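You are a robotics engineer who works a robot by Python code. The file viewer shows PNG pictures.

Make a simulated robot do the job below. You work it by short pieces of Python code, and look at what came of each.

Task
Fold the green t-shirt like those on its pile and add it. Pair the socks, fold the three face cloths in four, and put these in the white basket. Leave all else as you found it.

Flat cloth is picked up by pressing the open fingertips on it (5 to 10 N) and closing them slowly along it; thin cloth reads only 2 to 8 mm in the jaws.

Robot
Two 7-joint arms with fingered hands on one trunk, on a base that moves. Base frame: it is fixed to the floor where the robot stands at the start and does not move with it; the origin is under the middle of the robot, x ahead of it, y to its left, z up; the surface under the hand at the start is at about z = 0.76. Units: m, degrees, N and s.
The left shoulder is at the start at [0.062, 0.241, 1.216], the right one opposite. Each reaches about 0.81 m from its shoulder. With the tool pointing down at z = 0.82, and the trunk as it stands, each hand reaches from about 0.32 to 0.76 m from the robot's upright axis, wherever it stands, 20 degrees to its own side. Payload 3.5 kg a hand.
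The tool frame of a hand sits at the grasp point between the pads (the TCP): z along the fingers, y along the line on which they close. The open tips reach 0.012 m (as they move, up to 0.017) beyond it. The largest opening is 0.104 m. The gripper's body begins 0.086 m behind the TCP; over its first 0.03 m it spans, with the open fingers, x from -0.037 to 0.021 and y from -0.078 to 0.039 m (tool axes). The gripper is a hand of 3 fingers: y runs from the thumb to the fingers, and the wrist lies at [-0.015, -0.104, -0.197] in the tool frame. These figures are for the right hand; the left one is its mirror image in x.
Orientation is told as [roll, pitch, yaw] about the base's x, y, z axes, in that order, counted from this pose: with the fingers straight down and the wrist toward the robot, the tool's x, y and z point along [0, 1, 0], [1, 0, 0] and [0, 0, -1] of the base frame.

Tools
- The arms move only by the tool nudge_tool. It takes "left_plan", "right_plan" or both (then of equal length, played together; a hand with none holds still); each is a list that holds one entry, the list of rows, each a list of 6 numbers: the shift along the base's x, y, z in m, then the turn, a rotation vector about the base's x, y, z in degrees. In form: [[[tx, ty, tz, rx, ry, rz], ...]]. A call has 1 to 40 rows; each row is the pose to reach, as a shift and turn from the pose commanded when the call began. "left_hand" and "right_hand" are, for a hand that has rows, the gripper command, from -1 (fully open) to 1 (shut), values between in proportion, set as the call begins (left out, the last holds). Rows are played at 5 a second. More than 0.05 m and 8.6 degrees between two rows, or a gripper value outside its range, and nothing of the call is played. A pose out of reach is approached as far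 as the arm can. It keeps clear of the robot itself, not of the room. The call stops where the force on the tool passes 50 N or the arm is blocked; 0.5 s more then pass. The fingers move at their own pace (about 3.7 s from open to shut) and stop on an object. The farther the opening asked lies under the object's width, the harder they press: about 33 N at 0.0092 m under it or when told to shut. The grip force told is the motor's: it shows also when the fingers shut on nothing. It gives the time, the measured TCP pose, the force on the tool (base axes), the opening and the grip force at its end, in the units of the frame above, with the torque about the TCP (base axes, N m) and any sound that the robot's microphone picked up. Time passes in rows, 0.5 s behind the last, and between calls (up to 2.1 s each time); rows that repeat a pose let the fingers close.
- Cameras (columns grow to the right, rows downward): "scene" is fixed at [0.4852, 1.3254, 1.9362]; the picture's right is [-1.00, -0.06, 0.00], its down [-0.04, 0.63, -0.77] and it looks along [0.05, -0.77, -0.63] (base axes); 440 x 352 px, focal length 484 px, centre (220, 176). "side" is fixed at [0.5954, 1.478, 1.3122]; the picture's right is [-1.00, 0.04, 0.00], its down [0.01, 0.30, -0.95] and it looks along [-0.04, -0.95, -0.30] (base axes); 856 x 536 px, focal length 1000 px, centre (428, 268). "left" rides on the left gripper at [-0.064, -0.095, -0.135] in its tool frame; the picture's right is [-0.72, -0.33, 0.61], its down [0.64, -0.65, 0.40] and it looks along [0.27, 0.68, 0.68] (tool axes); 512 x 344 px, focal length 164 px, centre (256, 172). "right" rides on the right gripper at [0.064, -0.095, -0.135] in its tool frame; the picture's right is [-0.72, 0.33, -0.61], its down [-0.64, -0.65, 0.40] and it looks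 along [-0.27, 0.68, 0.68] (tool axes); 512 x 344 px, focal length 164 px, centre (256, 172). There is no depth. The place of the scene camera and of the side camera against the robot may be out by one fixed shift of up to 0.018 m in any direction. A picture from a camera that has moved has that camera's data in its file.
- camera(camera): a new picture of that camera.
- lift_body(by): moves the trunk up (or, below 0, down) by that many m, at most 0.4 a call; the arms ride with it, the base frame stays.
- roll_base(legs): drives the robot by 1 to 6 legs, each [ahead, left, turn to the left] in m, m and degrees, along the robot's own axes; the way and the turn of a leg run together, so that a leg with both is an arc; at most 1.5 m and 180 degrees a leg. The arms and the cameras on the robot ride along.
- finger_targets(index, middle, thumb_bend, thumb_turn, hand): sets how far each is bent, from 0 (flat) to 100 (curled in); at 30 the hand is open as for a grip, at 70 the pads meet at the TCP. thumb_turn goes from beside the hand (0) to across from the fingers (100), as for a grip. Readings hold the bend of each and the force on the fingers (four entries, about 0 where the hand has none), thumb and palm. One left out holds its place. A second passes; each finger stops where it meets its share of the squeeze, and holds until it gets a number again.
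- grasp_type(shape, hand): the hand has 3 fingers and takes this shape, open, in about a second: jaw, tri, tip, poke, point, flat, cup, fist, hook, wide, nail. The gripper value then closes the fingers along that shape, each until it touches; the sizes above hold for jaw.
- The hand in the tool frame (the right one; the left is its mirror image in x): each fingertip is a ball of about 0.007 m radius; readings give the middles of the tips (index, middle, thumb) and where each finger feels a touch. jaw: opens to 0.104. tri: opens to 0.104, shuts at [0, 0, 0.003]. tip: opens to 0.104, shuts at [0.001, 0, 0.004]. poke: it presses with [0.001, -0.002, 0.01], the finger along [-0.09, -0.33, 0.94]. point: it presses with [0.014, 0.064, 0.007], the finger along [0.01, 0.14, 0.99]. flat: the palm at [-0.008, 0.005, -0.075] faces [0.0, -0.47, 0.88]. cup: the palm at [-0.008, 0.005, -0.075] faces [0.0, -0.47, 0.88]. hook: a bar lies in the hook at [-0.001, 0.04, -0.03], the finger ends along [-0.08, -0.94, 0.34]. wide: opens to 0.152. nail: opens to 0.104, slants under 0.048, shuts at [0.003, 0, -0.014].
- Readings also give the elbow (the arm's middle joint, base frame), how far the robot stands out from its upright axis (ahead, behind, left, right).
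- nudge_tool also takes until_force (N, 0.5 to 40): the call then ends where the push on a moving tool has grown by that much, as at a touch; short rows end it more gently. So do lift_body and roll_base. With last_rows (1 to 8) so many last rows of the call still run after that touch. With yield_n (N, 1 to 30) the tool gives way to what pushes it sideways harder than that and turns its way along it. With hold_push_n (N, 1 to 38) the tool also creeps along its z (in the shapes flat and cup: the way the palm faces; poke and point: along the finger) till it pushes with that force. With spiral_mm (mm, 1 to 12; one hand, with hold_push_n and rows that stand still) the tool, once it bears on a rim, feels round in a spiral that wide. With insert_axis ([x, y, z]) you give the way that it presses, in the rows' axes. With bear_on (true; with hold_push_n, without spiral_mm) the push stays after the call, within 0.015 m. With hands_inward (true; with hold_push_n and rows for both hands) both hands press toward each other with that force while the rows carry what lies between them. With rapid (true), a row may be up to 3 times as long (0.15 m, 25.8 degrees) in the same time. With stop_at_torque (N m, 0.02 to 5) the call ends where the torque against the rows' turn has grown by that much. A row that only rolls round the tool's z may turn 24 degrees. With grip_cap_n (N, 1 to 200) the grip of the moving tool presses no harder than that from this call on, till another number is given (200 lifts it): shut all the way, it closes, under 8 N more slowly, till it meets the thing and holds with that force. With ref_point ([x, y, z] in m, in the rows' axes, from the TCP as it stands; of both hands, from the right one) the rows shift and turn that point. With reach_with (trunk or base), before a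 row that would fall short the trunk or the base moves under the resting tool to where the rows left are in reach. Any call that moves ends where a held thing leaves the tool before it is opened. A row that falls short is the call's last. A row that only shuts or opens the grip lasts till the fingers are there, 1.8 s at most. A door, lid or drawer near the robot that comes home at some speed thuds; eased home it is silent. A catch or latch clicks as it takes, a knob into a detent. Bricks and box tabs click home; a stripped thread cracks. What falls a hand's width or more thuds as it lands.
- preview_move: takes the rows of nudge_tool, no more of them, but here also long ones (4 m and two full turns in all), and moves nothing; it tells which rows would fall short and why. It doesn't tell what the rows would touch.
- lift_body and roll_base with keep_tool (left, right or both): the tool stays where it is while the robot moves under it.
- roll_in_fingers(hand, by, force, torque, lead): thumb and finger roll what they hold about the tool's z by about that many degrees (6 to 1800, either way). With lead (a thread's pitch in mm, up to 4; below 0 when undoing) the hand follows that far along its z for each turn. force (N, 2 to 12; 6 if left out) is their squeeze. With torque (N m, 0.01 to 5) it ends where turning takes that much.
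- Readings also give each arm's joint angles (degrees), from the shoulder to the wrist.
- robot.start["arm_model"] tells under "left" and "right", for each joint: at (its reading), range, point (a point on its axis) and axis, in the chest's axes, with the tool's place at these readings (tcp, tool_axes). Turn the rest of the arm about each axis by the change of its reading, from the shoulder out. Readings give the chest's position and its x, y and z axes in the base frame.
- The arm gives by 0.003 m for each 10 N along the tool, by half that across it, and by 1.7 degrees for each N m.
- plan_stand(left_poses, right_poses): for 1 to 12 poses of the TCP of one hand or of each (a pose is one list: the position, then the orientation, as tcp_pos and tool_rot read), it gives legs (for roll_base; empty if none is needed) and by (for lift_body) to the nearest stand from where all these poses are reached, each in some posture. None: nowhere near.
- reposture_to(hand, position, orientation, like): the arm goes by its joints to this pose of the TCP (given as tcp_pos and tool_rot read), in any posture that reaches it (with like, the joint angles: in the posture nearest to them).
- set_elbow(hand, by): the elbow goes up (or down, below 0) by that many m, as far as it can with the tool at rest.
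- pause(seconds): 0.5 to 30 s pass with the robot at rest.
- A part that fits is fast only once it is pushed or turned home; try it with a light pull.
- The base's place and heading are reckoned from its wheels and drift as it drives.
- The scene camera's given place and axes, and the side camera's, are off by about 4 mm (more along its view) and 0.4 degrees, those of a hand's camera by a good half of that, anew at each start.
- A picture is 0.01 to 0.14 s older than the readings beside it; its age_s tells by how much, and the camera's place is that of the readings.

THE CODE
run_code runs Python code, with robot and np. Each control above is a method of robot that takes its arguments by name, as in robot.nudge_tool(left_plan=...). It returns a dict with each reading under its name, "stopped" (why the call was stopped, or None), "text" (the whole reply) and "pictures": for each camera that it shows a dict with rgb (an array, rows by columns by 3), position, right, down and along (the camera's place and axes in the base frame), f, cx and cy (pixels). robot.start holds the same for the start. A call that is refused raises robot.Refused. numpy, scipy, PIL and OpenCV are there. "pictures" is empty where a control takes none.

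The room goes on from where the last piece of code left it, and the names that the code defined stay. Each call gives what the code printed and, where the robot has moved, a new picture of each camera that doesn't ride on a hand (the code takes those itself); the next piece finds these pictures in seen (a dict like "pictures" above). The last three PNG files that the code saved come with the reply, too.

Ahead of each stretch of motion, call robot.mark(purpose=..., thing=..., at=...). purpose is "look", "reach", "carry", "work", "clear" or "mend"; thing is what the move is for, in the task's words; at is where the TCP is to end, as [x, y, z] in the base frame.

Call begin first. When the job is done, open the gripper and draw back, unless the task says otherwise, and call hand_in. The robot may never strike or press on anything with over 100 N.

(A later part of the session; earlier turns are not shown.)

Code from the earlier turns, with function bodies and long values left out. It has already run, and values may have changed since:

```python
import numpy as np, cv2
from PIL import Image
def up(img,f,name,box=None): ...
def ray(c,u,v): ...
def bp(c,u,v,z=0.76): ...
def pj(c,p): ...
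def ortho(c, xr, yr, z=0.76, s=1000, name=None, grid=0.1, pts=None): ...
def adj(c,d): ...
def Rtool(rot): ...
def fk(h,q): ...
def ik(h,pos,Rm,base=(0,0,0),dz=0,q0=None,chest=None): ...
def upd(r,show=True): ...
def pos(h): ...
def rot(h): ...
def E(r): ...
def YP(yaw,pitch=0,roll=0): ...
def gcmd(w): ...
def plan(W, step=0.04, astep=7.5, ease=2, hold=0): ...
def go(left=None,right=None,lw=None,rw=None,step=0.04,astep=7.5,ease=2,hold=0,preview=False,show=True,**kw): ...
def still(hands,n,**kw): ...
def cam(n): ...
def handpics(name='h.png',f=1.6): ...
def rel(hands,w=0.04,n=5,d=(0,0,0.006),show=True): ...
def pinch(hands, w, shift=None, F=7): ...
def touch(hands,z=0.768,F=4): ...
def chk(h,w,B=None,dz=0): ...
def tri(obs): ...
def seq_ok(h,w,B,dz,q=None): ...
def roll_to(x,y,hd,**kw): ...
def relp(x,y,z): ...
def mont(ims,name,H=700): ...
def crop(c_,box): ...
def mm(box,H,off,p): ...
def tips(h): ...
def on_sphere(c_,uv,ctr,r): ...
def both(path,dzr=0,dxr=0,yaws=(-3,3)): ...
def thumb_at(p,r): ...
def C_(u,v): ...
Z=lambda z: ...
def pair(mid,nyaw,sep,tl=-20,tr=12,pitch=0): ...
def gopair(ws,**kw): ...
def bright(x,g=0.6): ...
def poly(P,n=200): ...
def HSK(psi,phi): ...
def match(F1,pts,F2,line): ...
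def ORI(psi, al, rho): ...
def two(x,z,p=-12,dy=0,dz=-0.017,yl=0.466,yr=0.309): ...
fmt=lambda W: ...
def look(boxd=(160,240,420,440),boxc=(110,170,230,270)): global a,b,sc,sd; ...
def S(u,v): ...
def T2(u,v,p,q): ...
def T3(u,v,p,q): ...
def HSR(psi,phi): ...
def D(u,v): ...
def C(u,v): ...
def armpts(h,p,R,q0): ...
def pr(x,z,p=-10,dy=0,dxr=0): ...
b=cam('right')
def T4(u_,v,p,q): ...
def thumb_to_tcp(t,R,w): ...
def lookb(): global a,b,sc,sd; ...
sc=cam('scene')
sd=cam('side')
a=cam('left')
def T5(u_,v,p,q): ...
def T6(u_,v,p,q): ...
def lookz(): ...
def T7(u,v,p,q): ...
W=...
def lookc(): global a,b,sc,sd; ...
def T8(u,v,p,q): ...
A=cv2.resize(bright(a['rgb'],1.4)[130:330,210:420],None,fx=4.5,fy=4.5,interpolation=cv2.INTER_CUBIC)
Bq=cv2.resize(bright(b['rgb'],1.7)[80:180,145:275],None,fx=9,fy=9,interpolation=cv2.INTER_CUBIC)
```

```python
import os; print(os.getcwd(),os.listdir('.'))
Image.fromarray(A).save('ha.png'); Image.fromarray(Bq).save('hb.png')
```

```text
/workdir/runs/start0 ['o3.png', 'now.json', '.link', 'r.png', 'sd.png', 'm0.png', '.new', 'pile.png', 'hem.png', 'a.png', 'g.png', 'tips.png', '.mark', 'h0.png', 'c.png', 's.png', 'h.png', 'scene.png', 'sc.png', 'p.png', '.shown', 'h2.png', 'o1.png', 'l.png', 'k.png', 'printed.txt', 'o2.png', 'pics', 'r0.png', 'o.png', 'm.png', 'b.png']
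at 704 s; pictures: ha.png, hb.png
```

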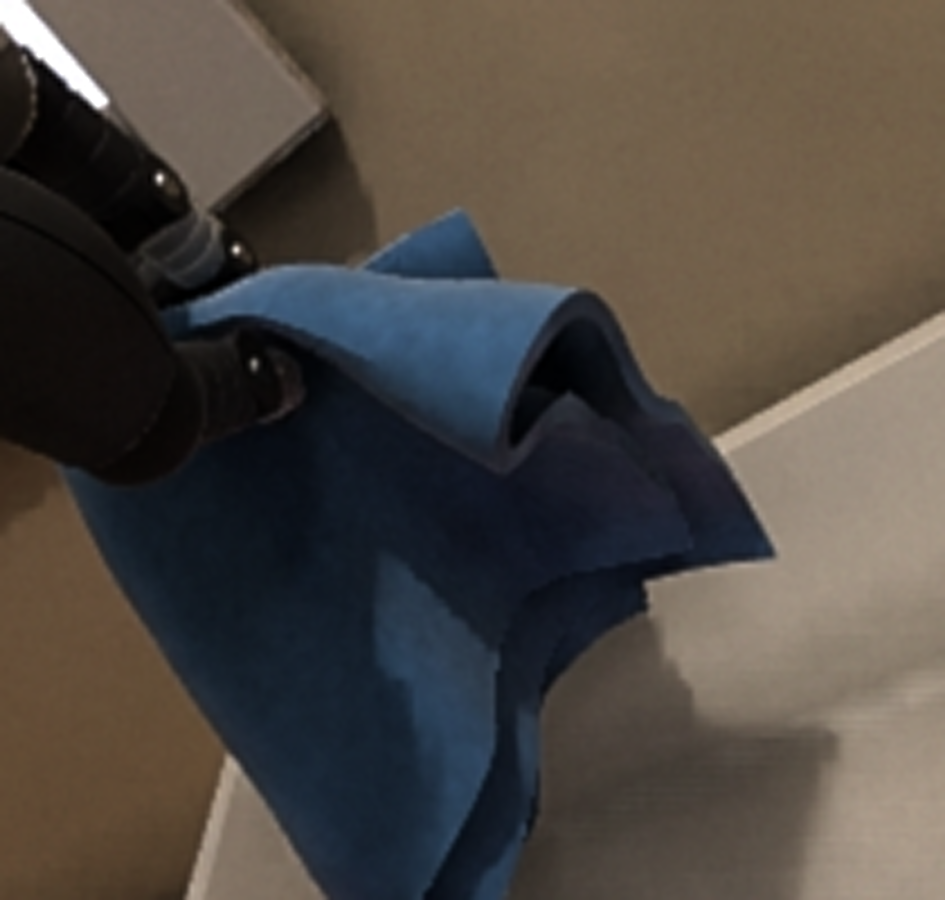

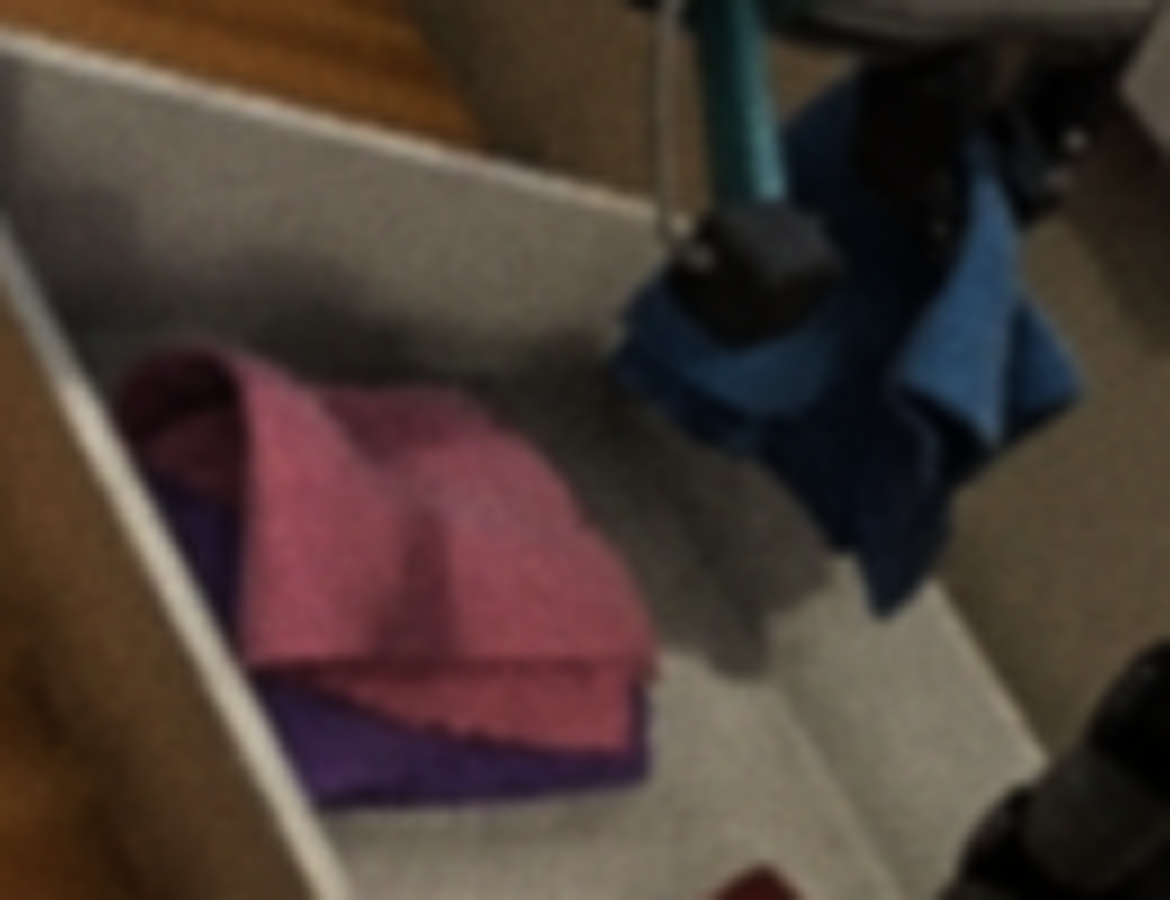

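```python
def T9(u,v,p,q): return tri([(a,(210+u/4.5,130+v/4.5)),(b,(145+p/9,80+q/9))])
for nm,x in dict(L3corner=(775,555,885,615),farhalf=(648,610,835,550),loopA=(505,470,895,380),loopB=(590,290,1000,440),farfold=(462,210,1082,395)).items(): print(nm,T9(*x))
print('spine',tri([(sd,(115+460/5,70+590/5)),(b,(145+615/9,80+360/9))]))
print('farcorner',tri([(sd,(115+248/5,70+645/5)),(b,(145+835/9,80+550/9))]),tri([(sd,(115+248/5,70+645/5)),(sc,(98+222/10,40+595/10))]))
print('tcp in side',(pj(sd,pos('left'))-[115,70])*5)
up(bright(a['rgb'],1.5),3,'ha.png',(180,100,512,344))
```

```text
L3corner (array([ 1.0088, -0.5832,  0.8645]), [np.float64(1.2), np.float64(0.4)])
farhalf (array([ 1.0185, -0.5507,  0.8571]), [np.float64(0.4), np.float64(0.1)])
loopA (array([ 0.9294, -0.5714,  0.9513]), [np.float64(4.5), np.float64(1.0)])
loopB (array([ 0.9562, -0.5919,  0.9543]), [np.float64(3.8), np.float64(1.0)])
farfold (array([ 0.9982, -0.5816,  0.9663]), [np.float64(1.2), np.float64(0.4)])
spine (array([ 0.9459, -0.493 ,  0.8775]), [np.float64(2.5), np.float64(1.9)])
farcorner (array([ 1.0425, -0.5401,  0.8459]), [np.float64(1.8), np.float64(1.1)]) (array([ 1.0408, -0.5191,  0.8541]), [np.float64(0.5), np.float64(0.2)])
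tcp in side [337.70017315 345.18559098]
at 704 s; pictures: ha.png
```

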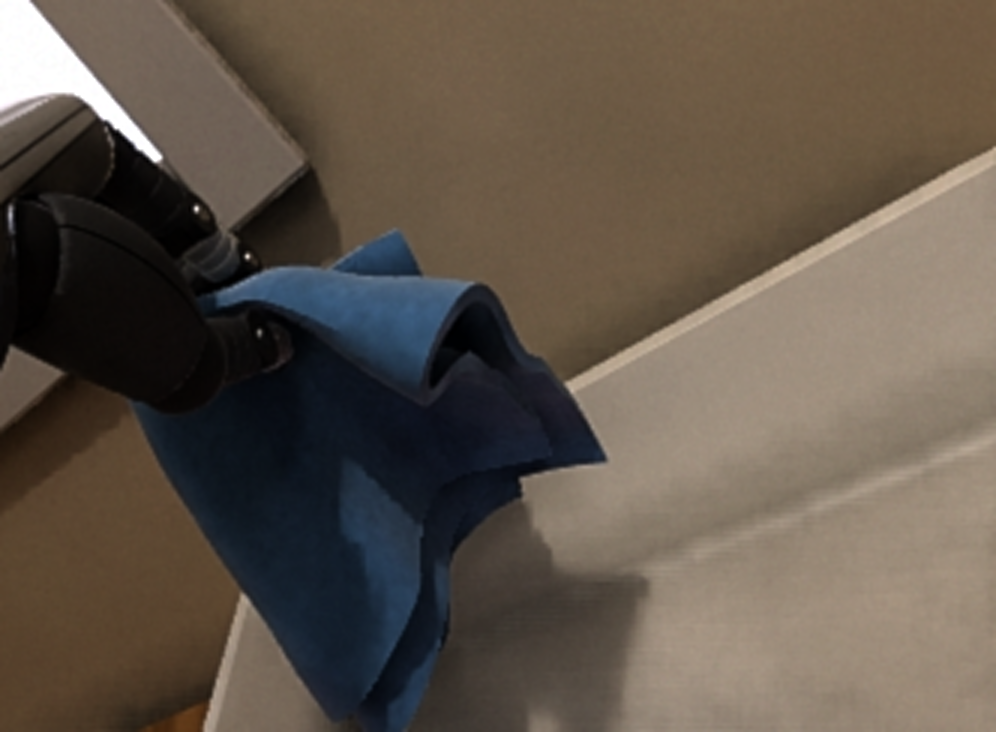

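```python
W=[((1.008,-0.527,0.955),YP(-8,-53)),((1.010,-0.528,0.925),YP(-13,-54))]
go(left=W,step=0.012,astep=3,ease=1,preview=True)
robot.mark(purpose='carry',thing='blue face cloth',at=[1.010,-0.528,0.925])
r=go(left=W,step=0.012,astep=3,ease=1)
def lookc():
    global sc,sd,a,b
    sc=cam('scene'); sd=cam('side'); a,b=handpics()
    S=cv2.resize(bright(sd['rgb'],1.3)[95:265,115:315],None,fx=4.5,fy=4.5,interpolation=cv2.INTER_CUBIC); C=cv2.resize(bright(sc['rgb'],1.3)[55:140,98:188],None,fx=9,fy=9,interpolation=cv2.INTER_CUBIC)
    Image.fromarray(np.concatenate([S,C],1)).save('sd.png')
    A=cv2.resize(bright(a['rgb'],1.5)[130:344,210:420],None,fx=4.5,fy=4.5,interpolation=cv2.INTER_CUBIC); Bq=cv2.resize(bright(b['rgb'],1.7)[80:180,145:275],None,fx=9,fy=9,interpolation=cv2.INTER_CUBIC)
    Image.fromarray(A).save('ha.png'); Image.fromarray(Bq).save('hb.png')
lookc()
```

```text
8 rows every row is in reach
left fingertips at the last pose, as now bent (base frame): [[1.015, -0.535, 0.925], [1.02, -0.518, 0.925], [1.004, -0.527, 0.912]]
t 707.1 stopped: None base [0.2123, -0.5528, -0.0]
  left [1.0107, -0.5278, 0.926] [0.5, -53.8, -13.6] F [2.4, 0.8, -1.2] w 0.0 g 32.8 el [0.572, -0.304, 0.998]
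  right [0.7495, -0.7398, 0.9945] [-0.2, -11.7, 30.0] F [-1.3, -1.3, 0.2] w 0.0301 g 0.0 el [0.481, -1.01, 1.024]
   ["left joints allow a turn about the tool's z of: [70.0, -70.0]"]
at 707 s; pictures: scene, side, sd.png, ha.png, hb.png
```

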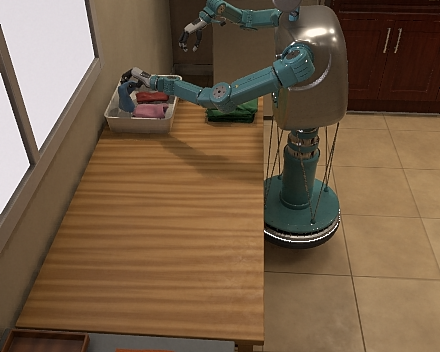

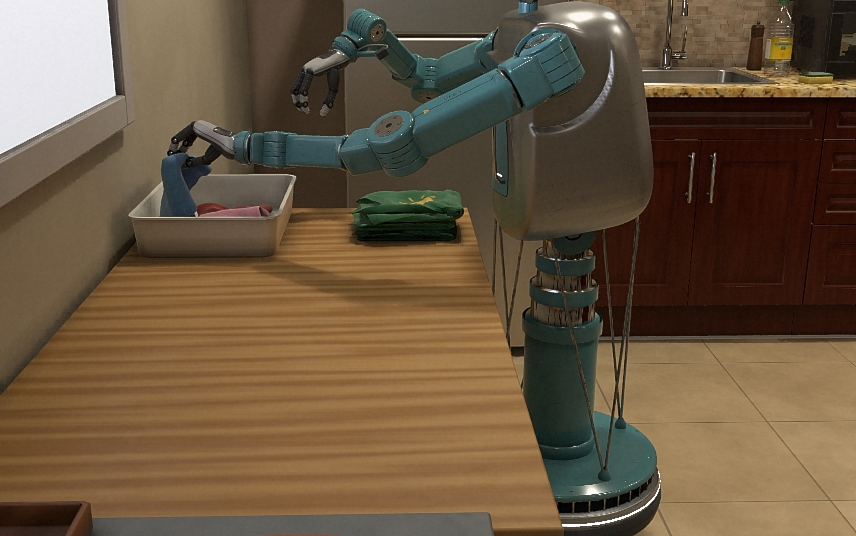

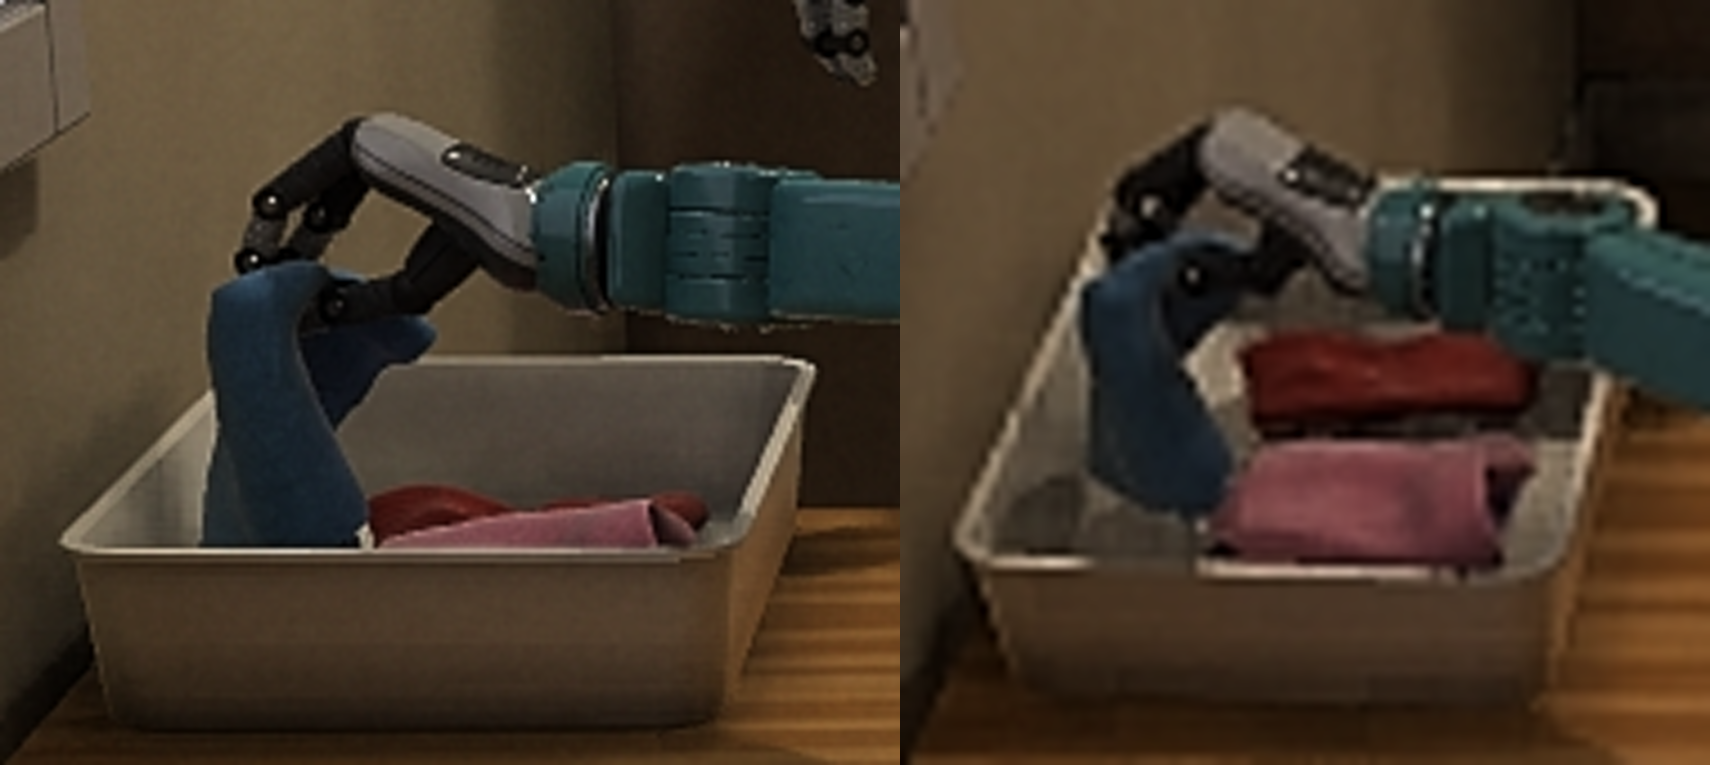

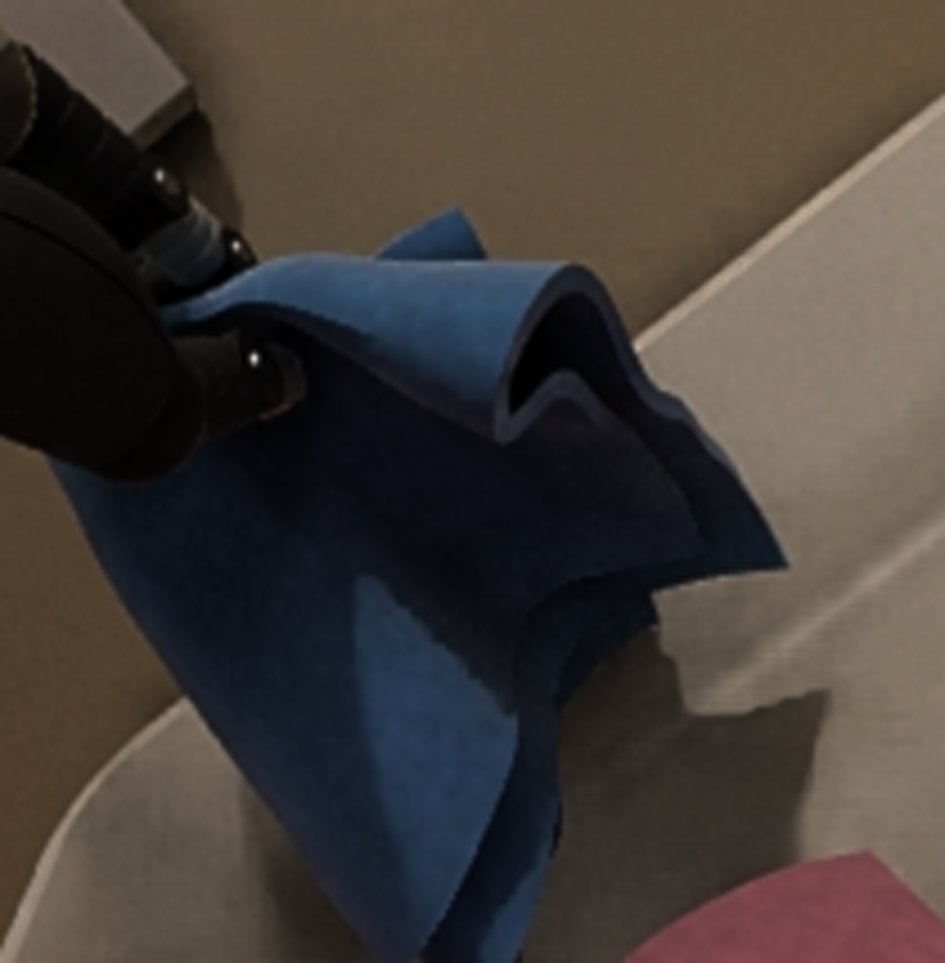

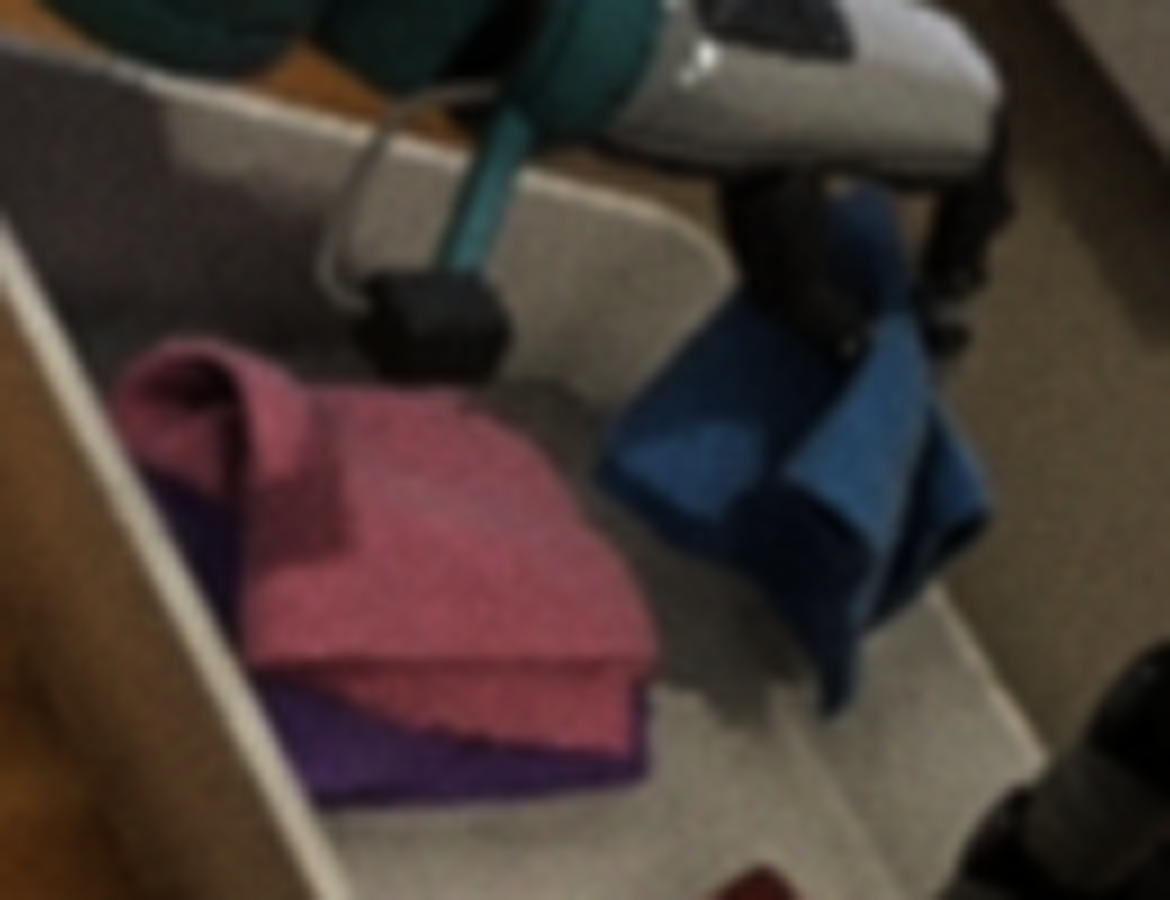

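```python
W=[((1.008,-0.528,0.901),YP(-13,-53)),((0.985,-0.527,0.897),YP(-12,-50)),((0.955,-0.526,0.893),YP(-9,-44))]
robot.mark(purpose='carry',thing='blue face cloth',at=[0.955,-0.526,0.893])
r=go(left=W,step=0.009,astep=2.5,ease=1)
lookc()
```

```text
t 709.7 stopped: None base [0.2123, -0.5528, -0.0]
  left [0.9542, -0.5259, 0.8921] [0.1, -43.9, -9.0] F [1.6, 0.8, -1.0] w 0.0 g 33.4 el [0.559, -0.272, 0.979]
  right [0.7495, -0.7399, 0.9945] [-0.2, -11.7, 30.0] F [-1.2, -1.1, 0.3] w 0.0301 g 0.1 el [0.481, -1.01, 1.024]
   ["left joints allow a turn about the tool's z of: [110.0, -90.0]"]
at 710 s; pictures: scene, side, sd.png, ha.png, hb.png
```

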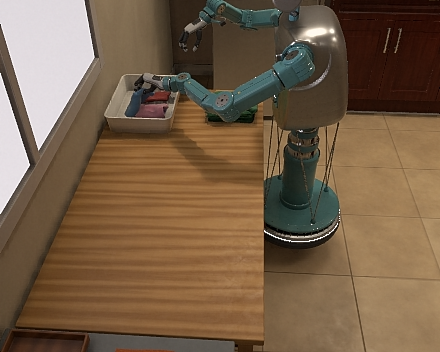

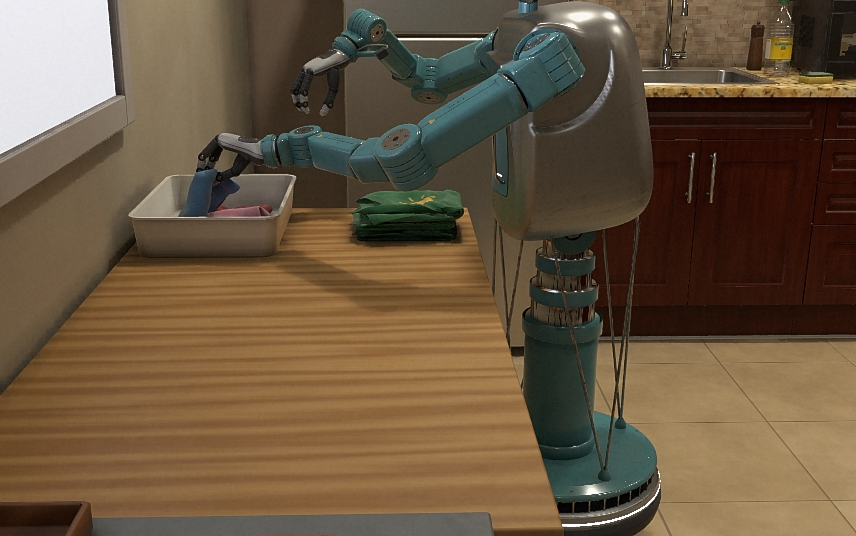

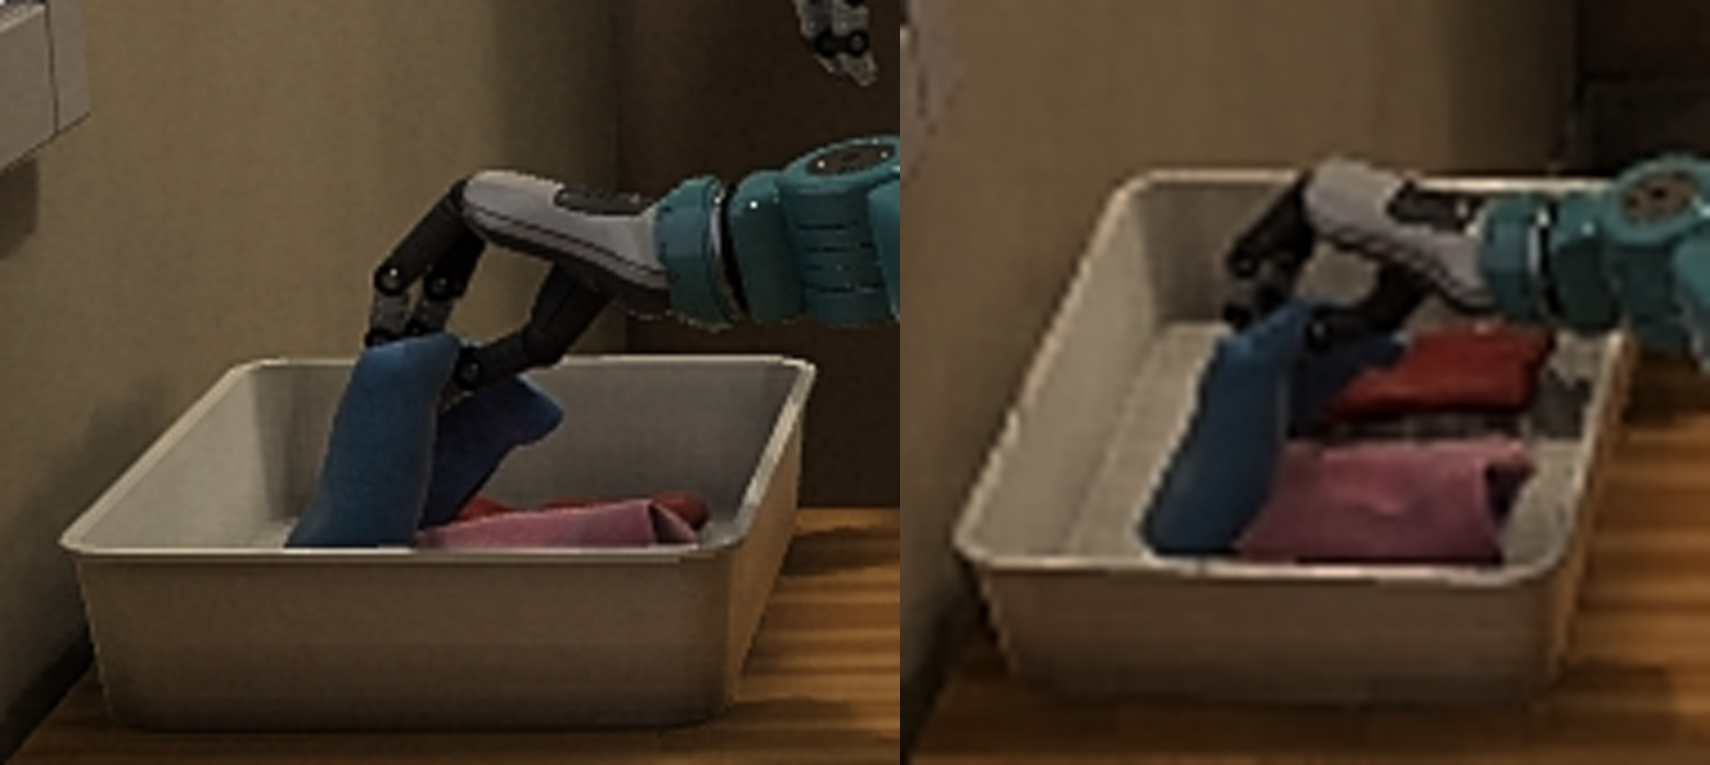

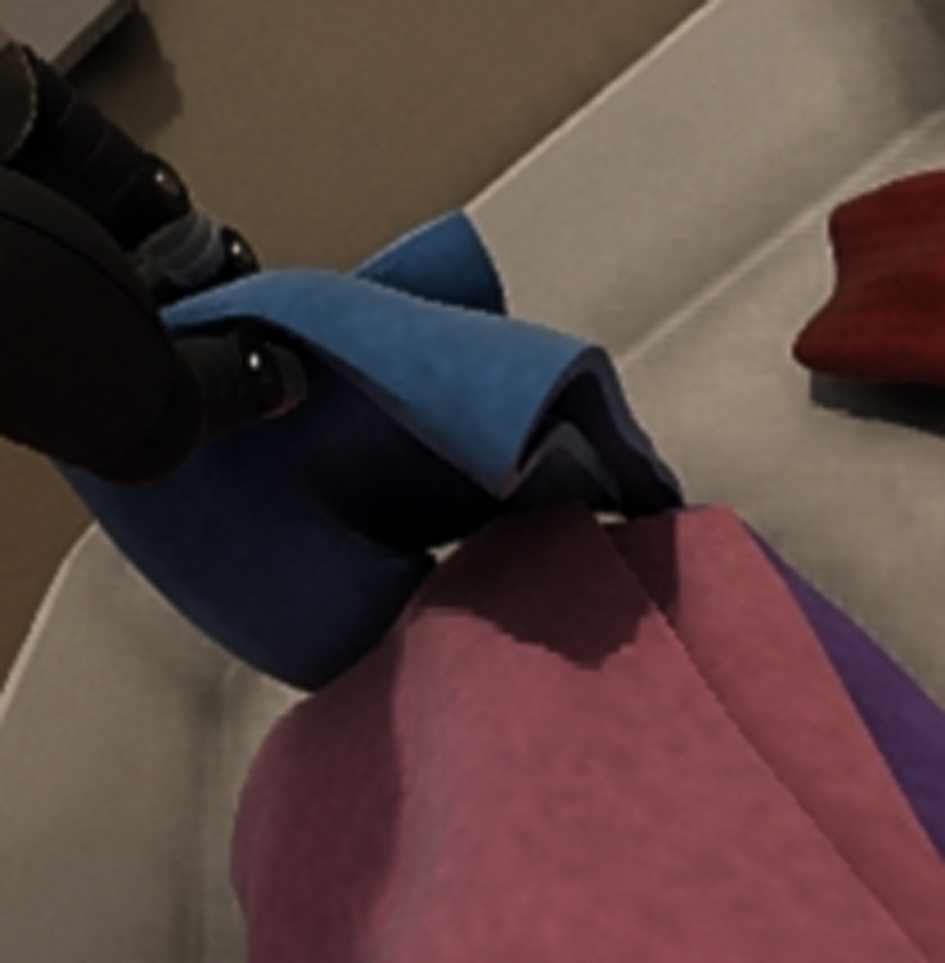

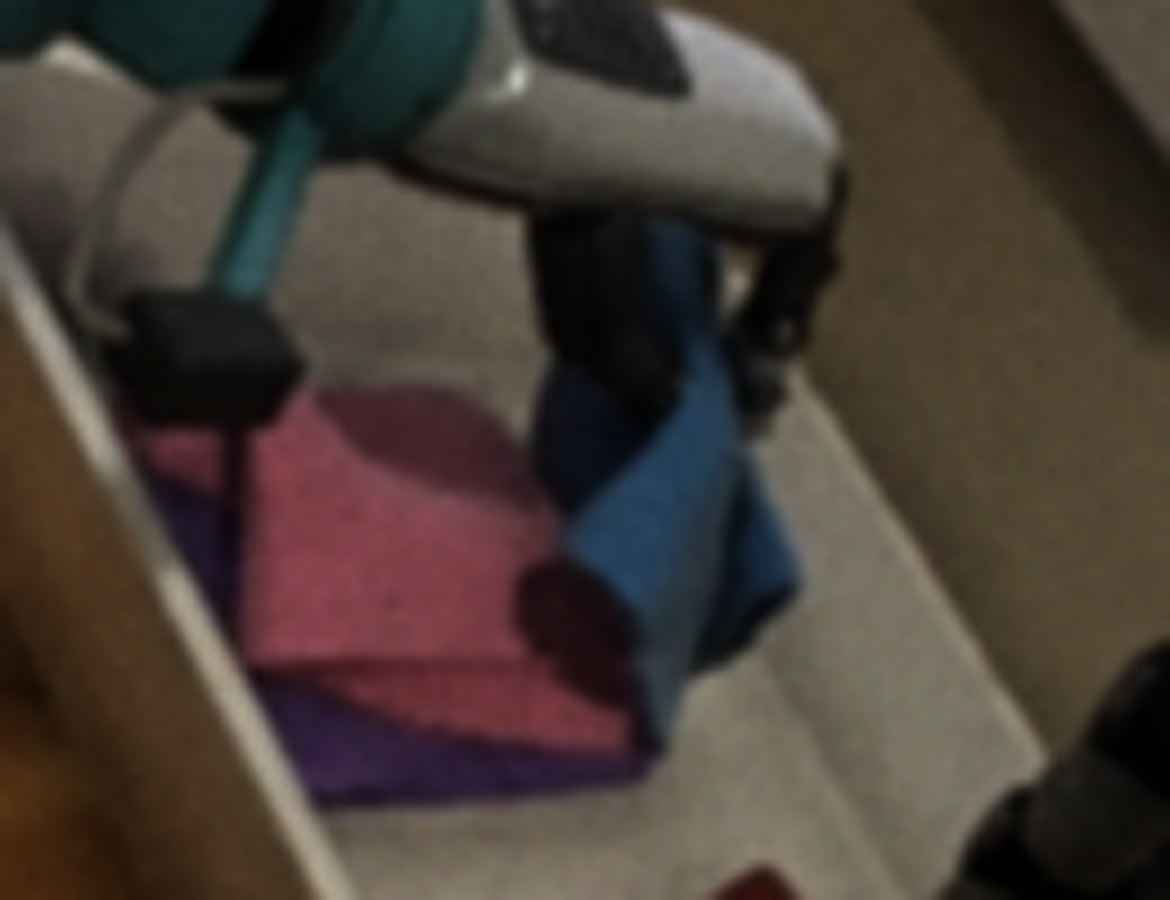

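```python
W=[((0.928,-0.524,0.884),YP(-6,-33,-4)),((0.902,-0.521,0.866),YP(-3,-21,-8))]
robot.mark(purpose='carry',thing='blue face cloth',at=[0.892,-0.515,0.83])
r=go(left=W,step=0.009,astep=3,ease=1)
lookc()
```

```text
t 711.9 stopped: None base [0.2123, -0.5528, -0.0]
  left [0.902, -0.5212, 0.8666] [-8.1, -21.0, -3.0] F [1.3, 0.1, -0.1] w 0.0 g 33.3 el [0.565, -0.25, 0.998]
  right [0.7495, -0.7398, 0.9945] [-0.2, -11.7, 30.0] F [-1.0, -1.2, 0.3] w 0.0301 g 0.1 el [0.482, -1.01, 1.024]
   ["left joints allow a turn about the tool's z of: [40.0, -80.0]"]
at 712 s; pictures: scene, side, sd.png, ha.png, hb.png
```

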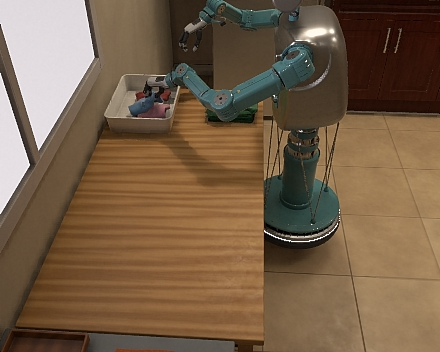

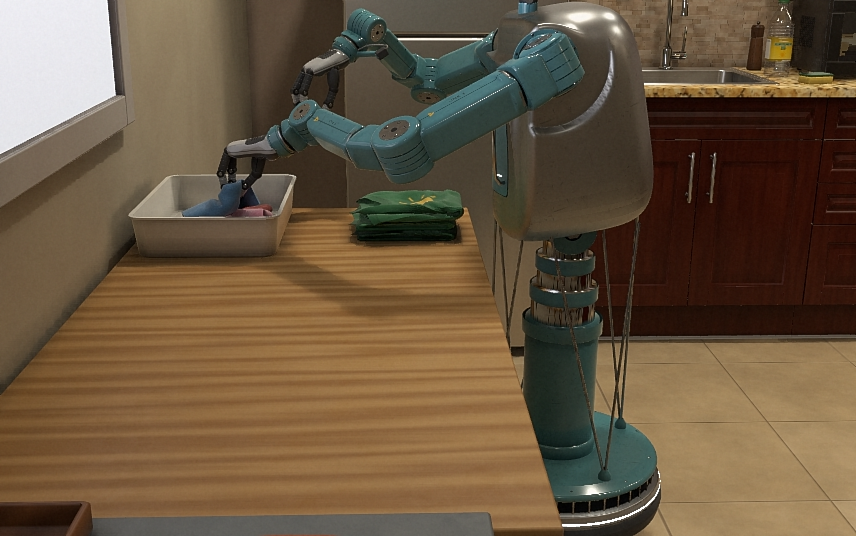

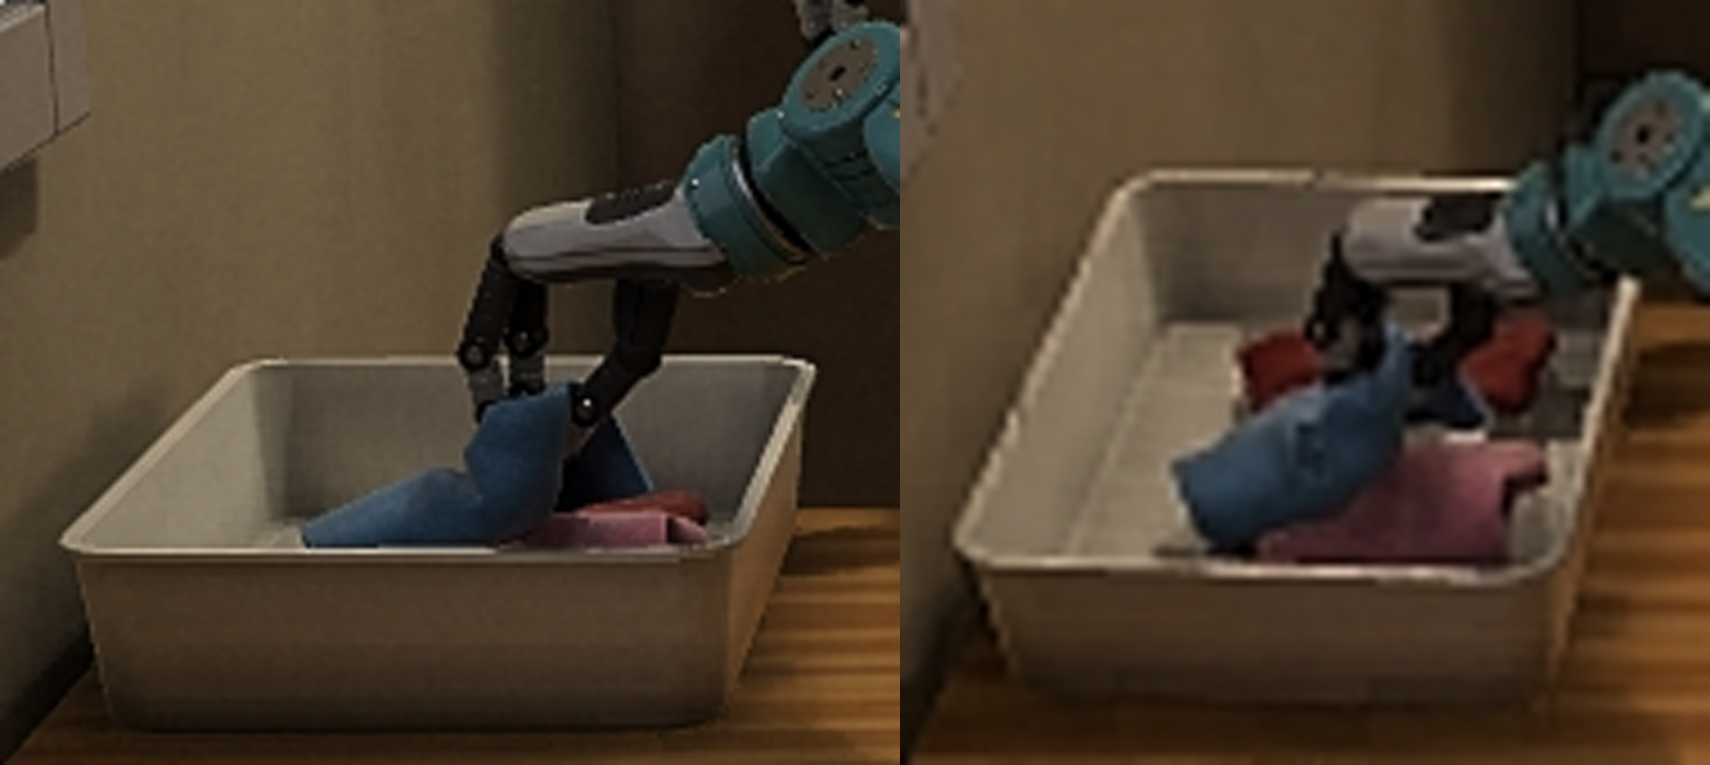

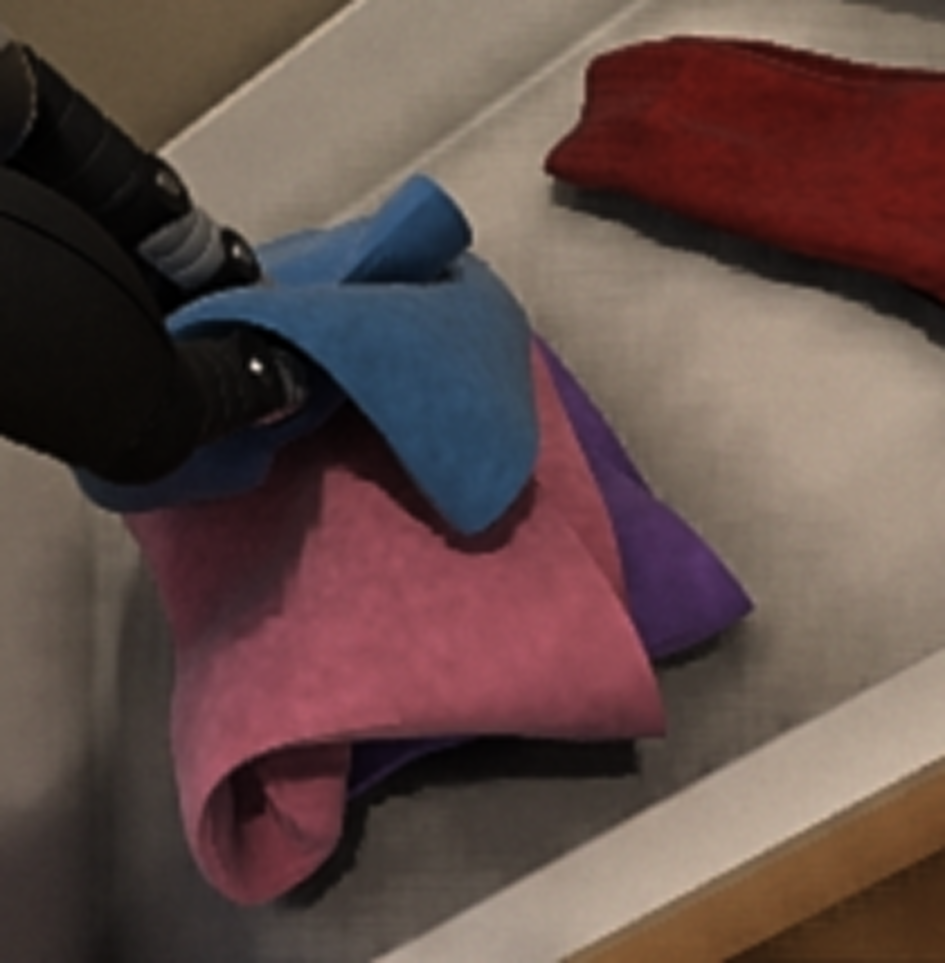

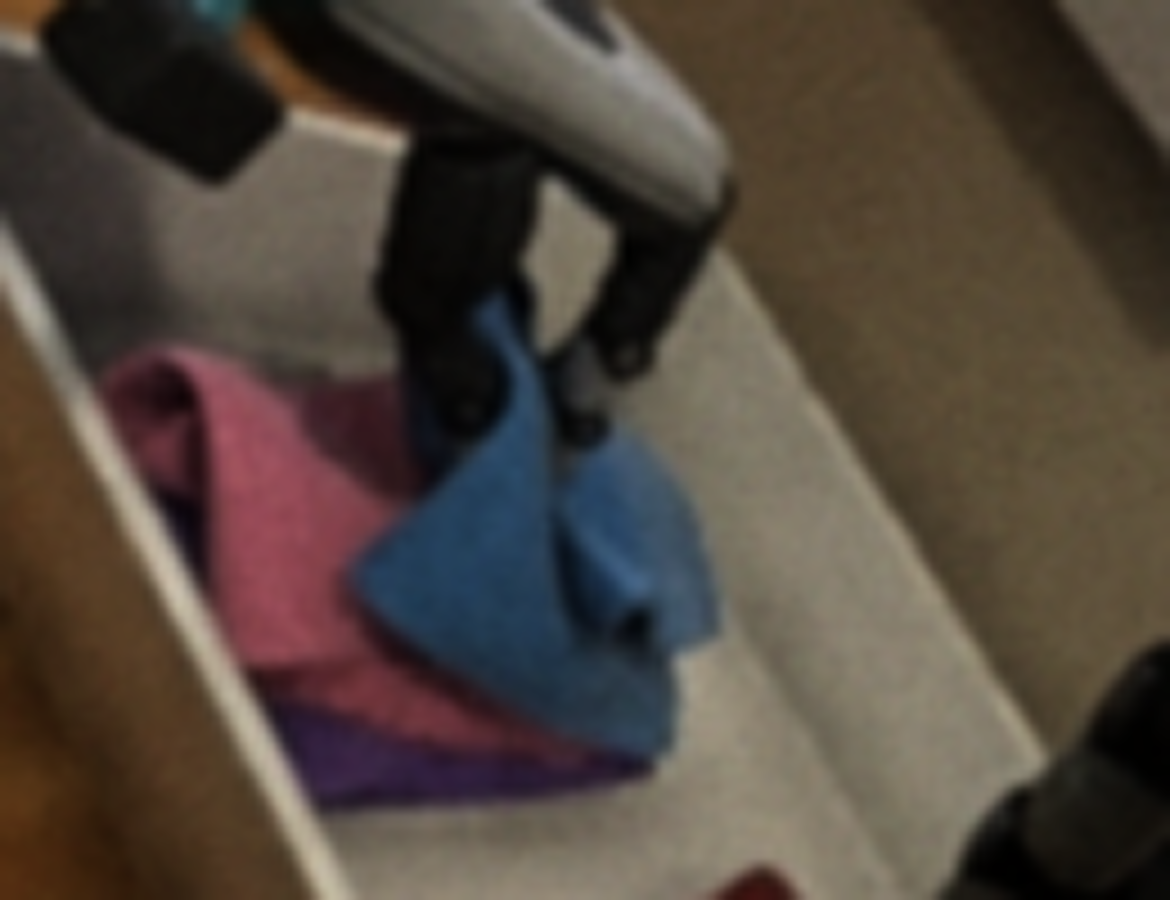

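```python
for nm,x in dict(botfold=(470,532,352,578),topfold=(465,235,640,600),pinknear=(663,735,245,665),pinkloop=(235,780,170,365)).items(): print(nm,T9(*x))
for nm,uv in dict(botcorner=(660,757),topcorner=(718,632),mid=(678,655)).items():
    p=(145+uv[0]/9,80+uv[1]/9); print(nm,[np.round(bp(b,*p,z),3) for z in (0.785,0.80,0.815)])
print(tri([(sd,(115+303/4.5,95+528/4.5)),(sc,(98+(1172-900)/9,55+465/9))]),tri([(sc,(98+(1172-900)/9,55+465/9)),(b,(145+718/9,80+632/9))]))
o1=ortho(a,(0.78,1.08),(-0.66,-0.38),z=0.815,s=2800,grid=0.02)
o2=ortho(b,(0.78,1.08),(-0.66,-0.38),z=0.815,s=2800,grid=0.02)
Image.fromarray(bright(np.concatenate([o1,o2],1),1.8)).save('o.png')
```

```text
botfold (array([ 0.8513, -0.5408,  0.8338]), [np.float64(1.1), np.float64(0.4)])
topfold (array([ 0.897 , -0.5764,  0.8639]), [np.float64(6.8), np.float64(2.8)])
pinknear (array([ 0.8232, -0.5498,  0.8123]), [np.float64(5.2), np.float64(1.5)])
pinkloop (array([ 0.8265, -0.4869,  0.8461]), [np.float64(6.3), np.float64(1.9)])
botcorner [array([ 0.97 , -0.581,  0.785]), array([ 0.953, -0.588,  0.8  ]), array([ 0.937, -0.596,  0.815])]
topcorner [array([ 1.032, -0.533,  0.785]), array([ 1.013, -0.543,  0.8  ]), array([ 0.993, -0.553,  0.815])]
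mid [array([ 1.005, -0.542,  0.785]), array([ 0.987, -0.551,  0.8  ]), array([ 0.969, -0.561,  0.815])]
(array([ 1.0033, -0.4981,  0.8313]), [np.float64(0.7), np.float64(0.3)]) (array([ 1.0157, -0.5433,  0.8013]), [np.float64(0.7), np.float64(0.9)])
at 712 s; pictures: o.png
```

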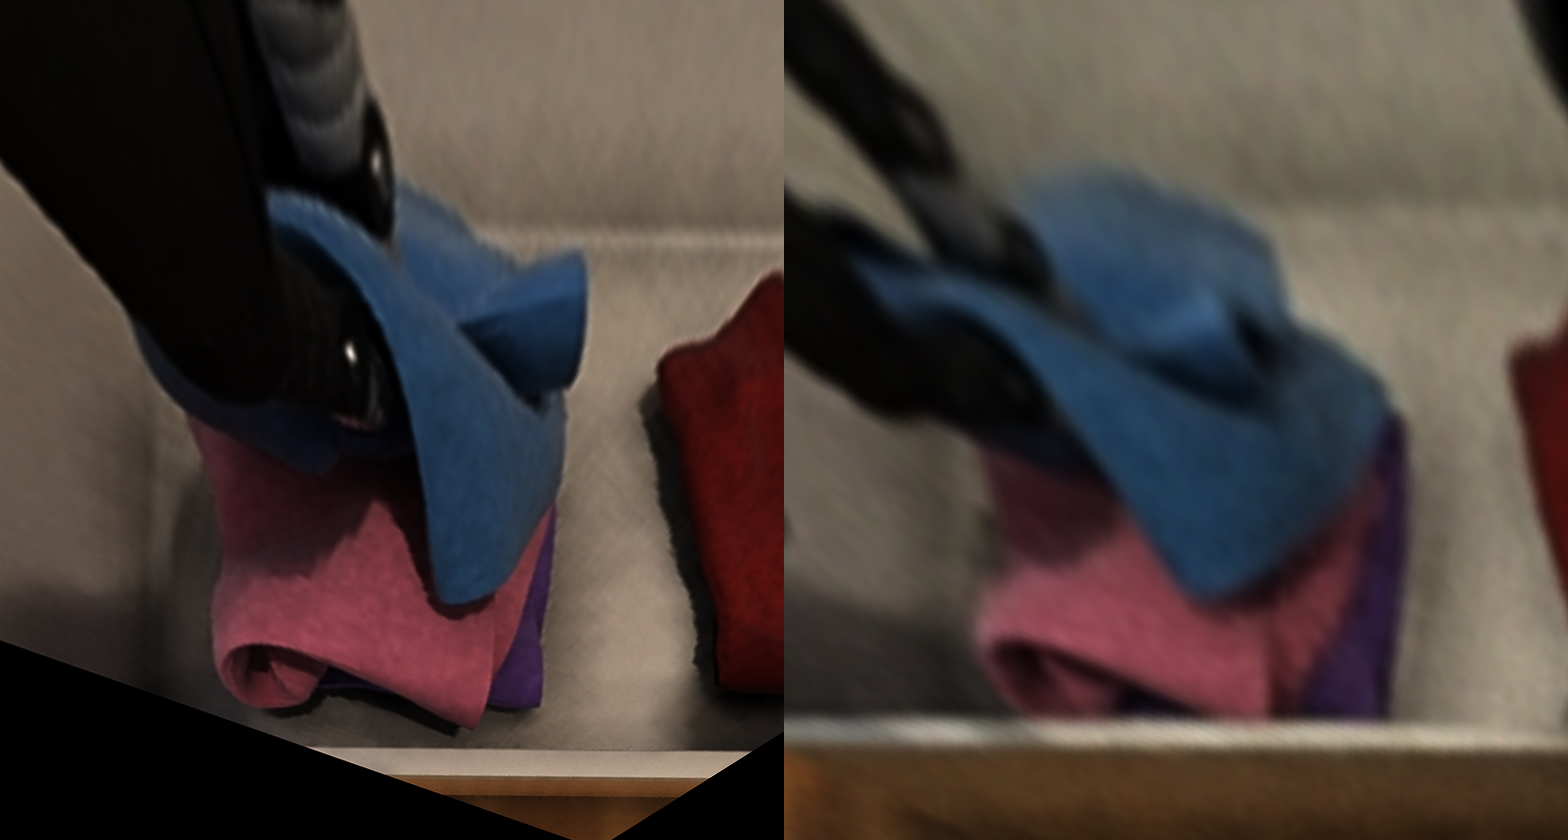

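```python
W=[((0.900,-0.519,0.850),YP(-3,-15,-6)),((0.880,-0.503,0.842),YP(-4,-9,-4))]
r=go(left=W,step=0.006,astep=2.5,ease=1)
lookc()
```

```text
t 714.1 stopped: None base [0.2123, -0.5528, -0.0]
  left [0.8805, -0.5033, 0.8426] [-4.2, -9.2, -3.9] F [1.6, -0.2, 0.1] w 0.0 g 33.6 el [0.57, -0.249, 1.01]
  right [0.7495, -0.7398, 0.9945] [-0.2, -11.7, 30.0] F [-1.1, -1.1, 0.5] w 0.0301 g 0.0 el [0.481, -1.01, 1.024]
   ["left joints allow a turn about the tool's z of: [80.0, -70.0]"]
at 714 s; pictures: scene, side, sd.png, ha.png, hb.png
```

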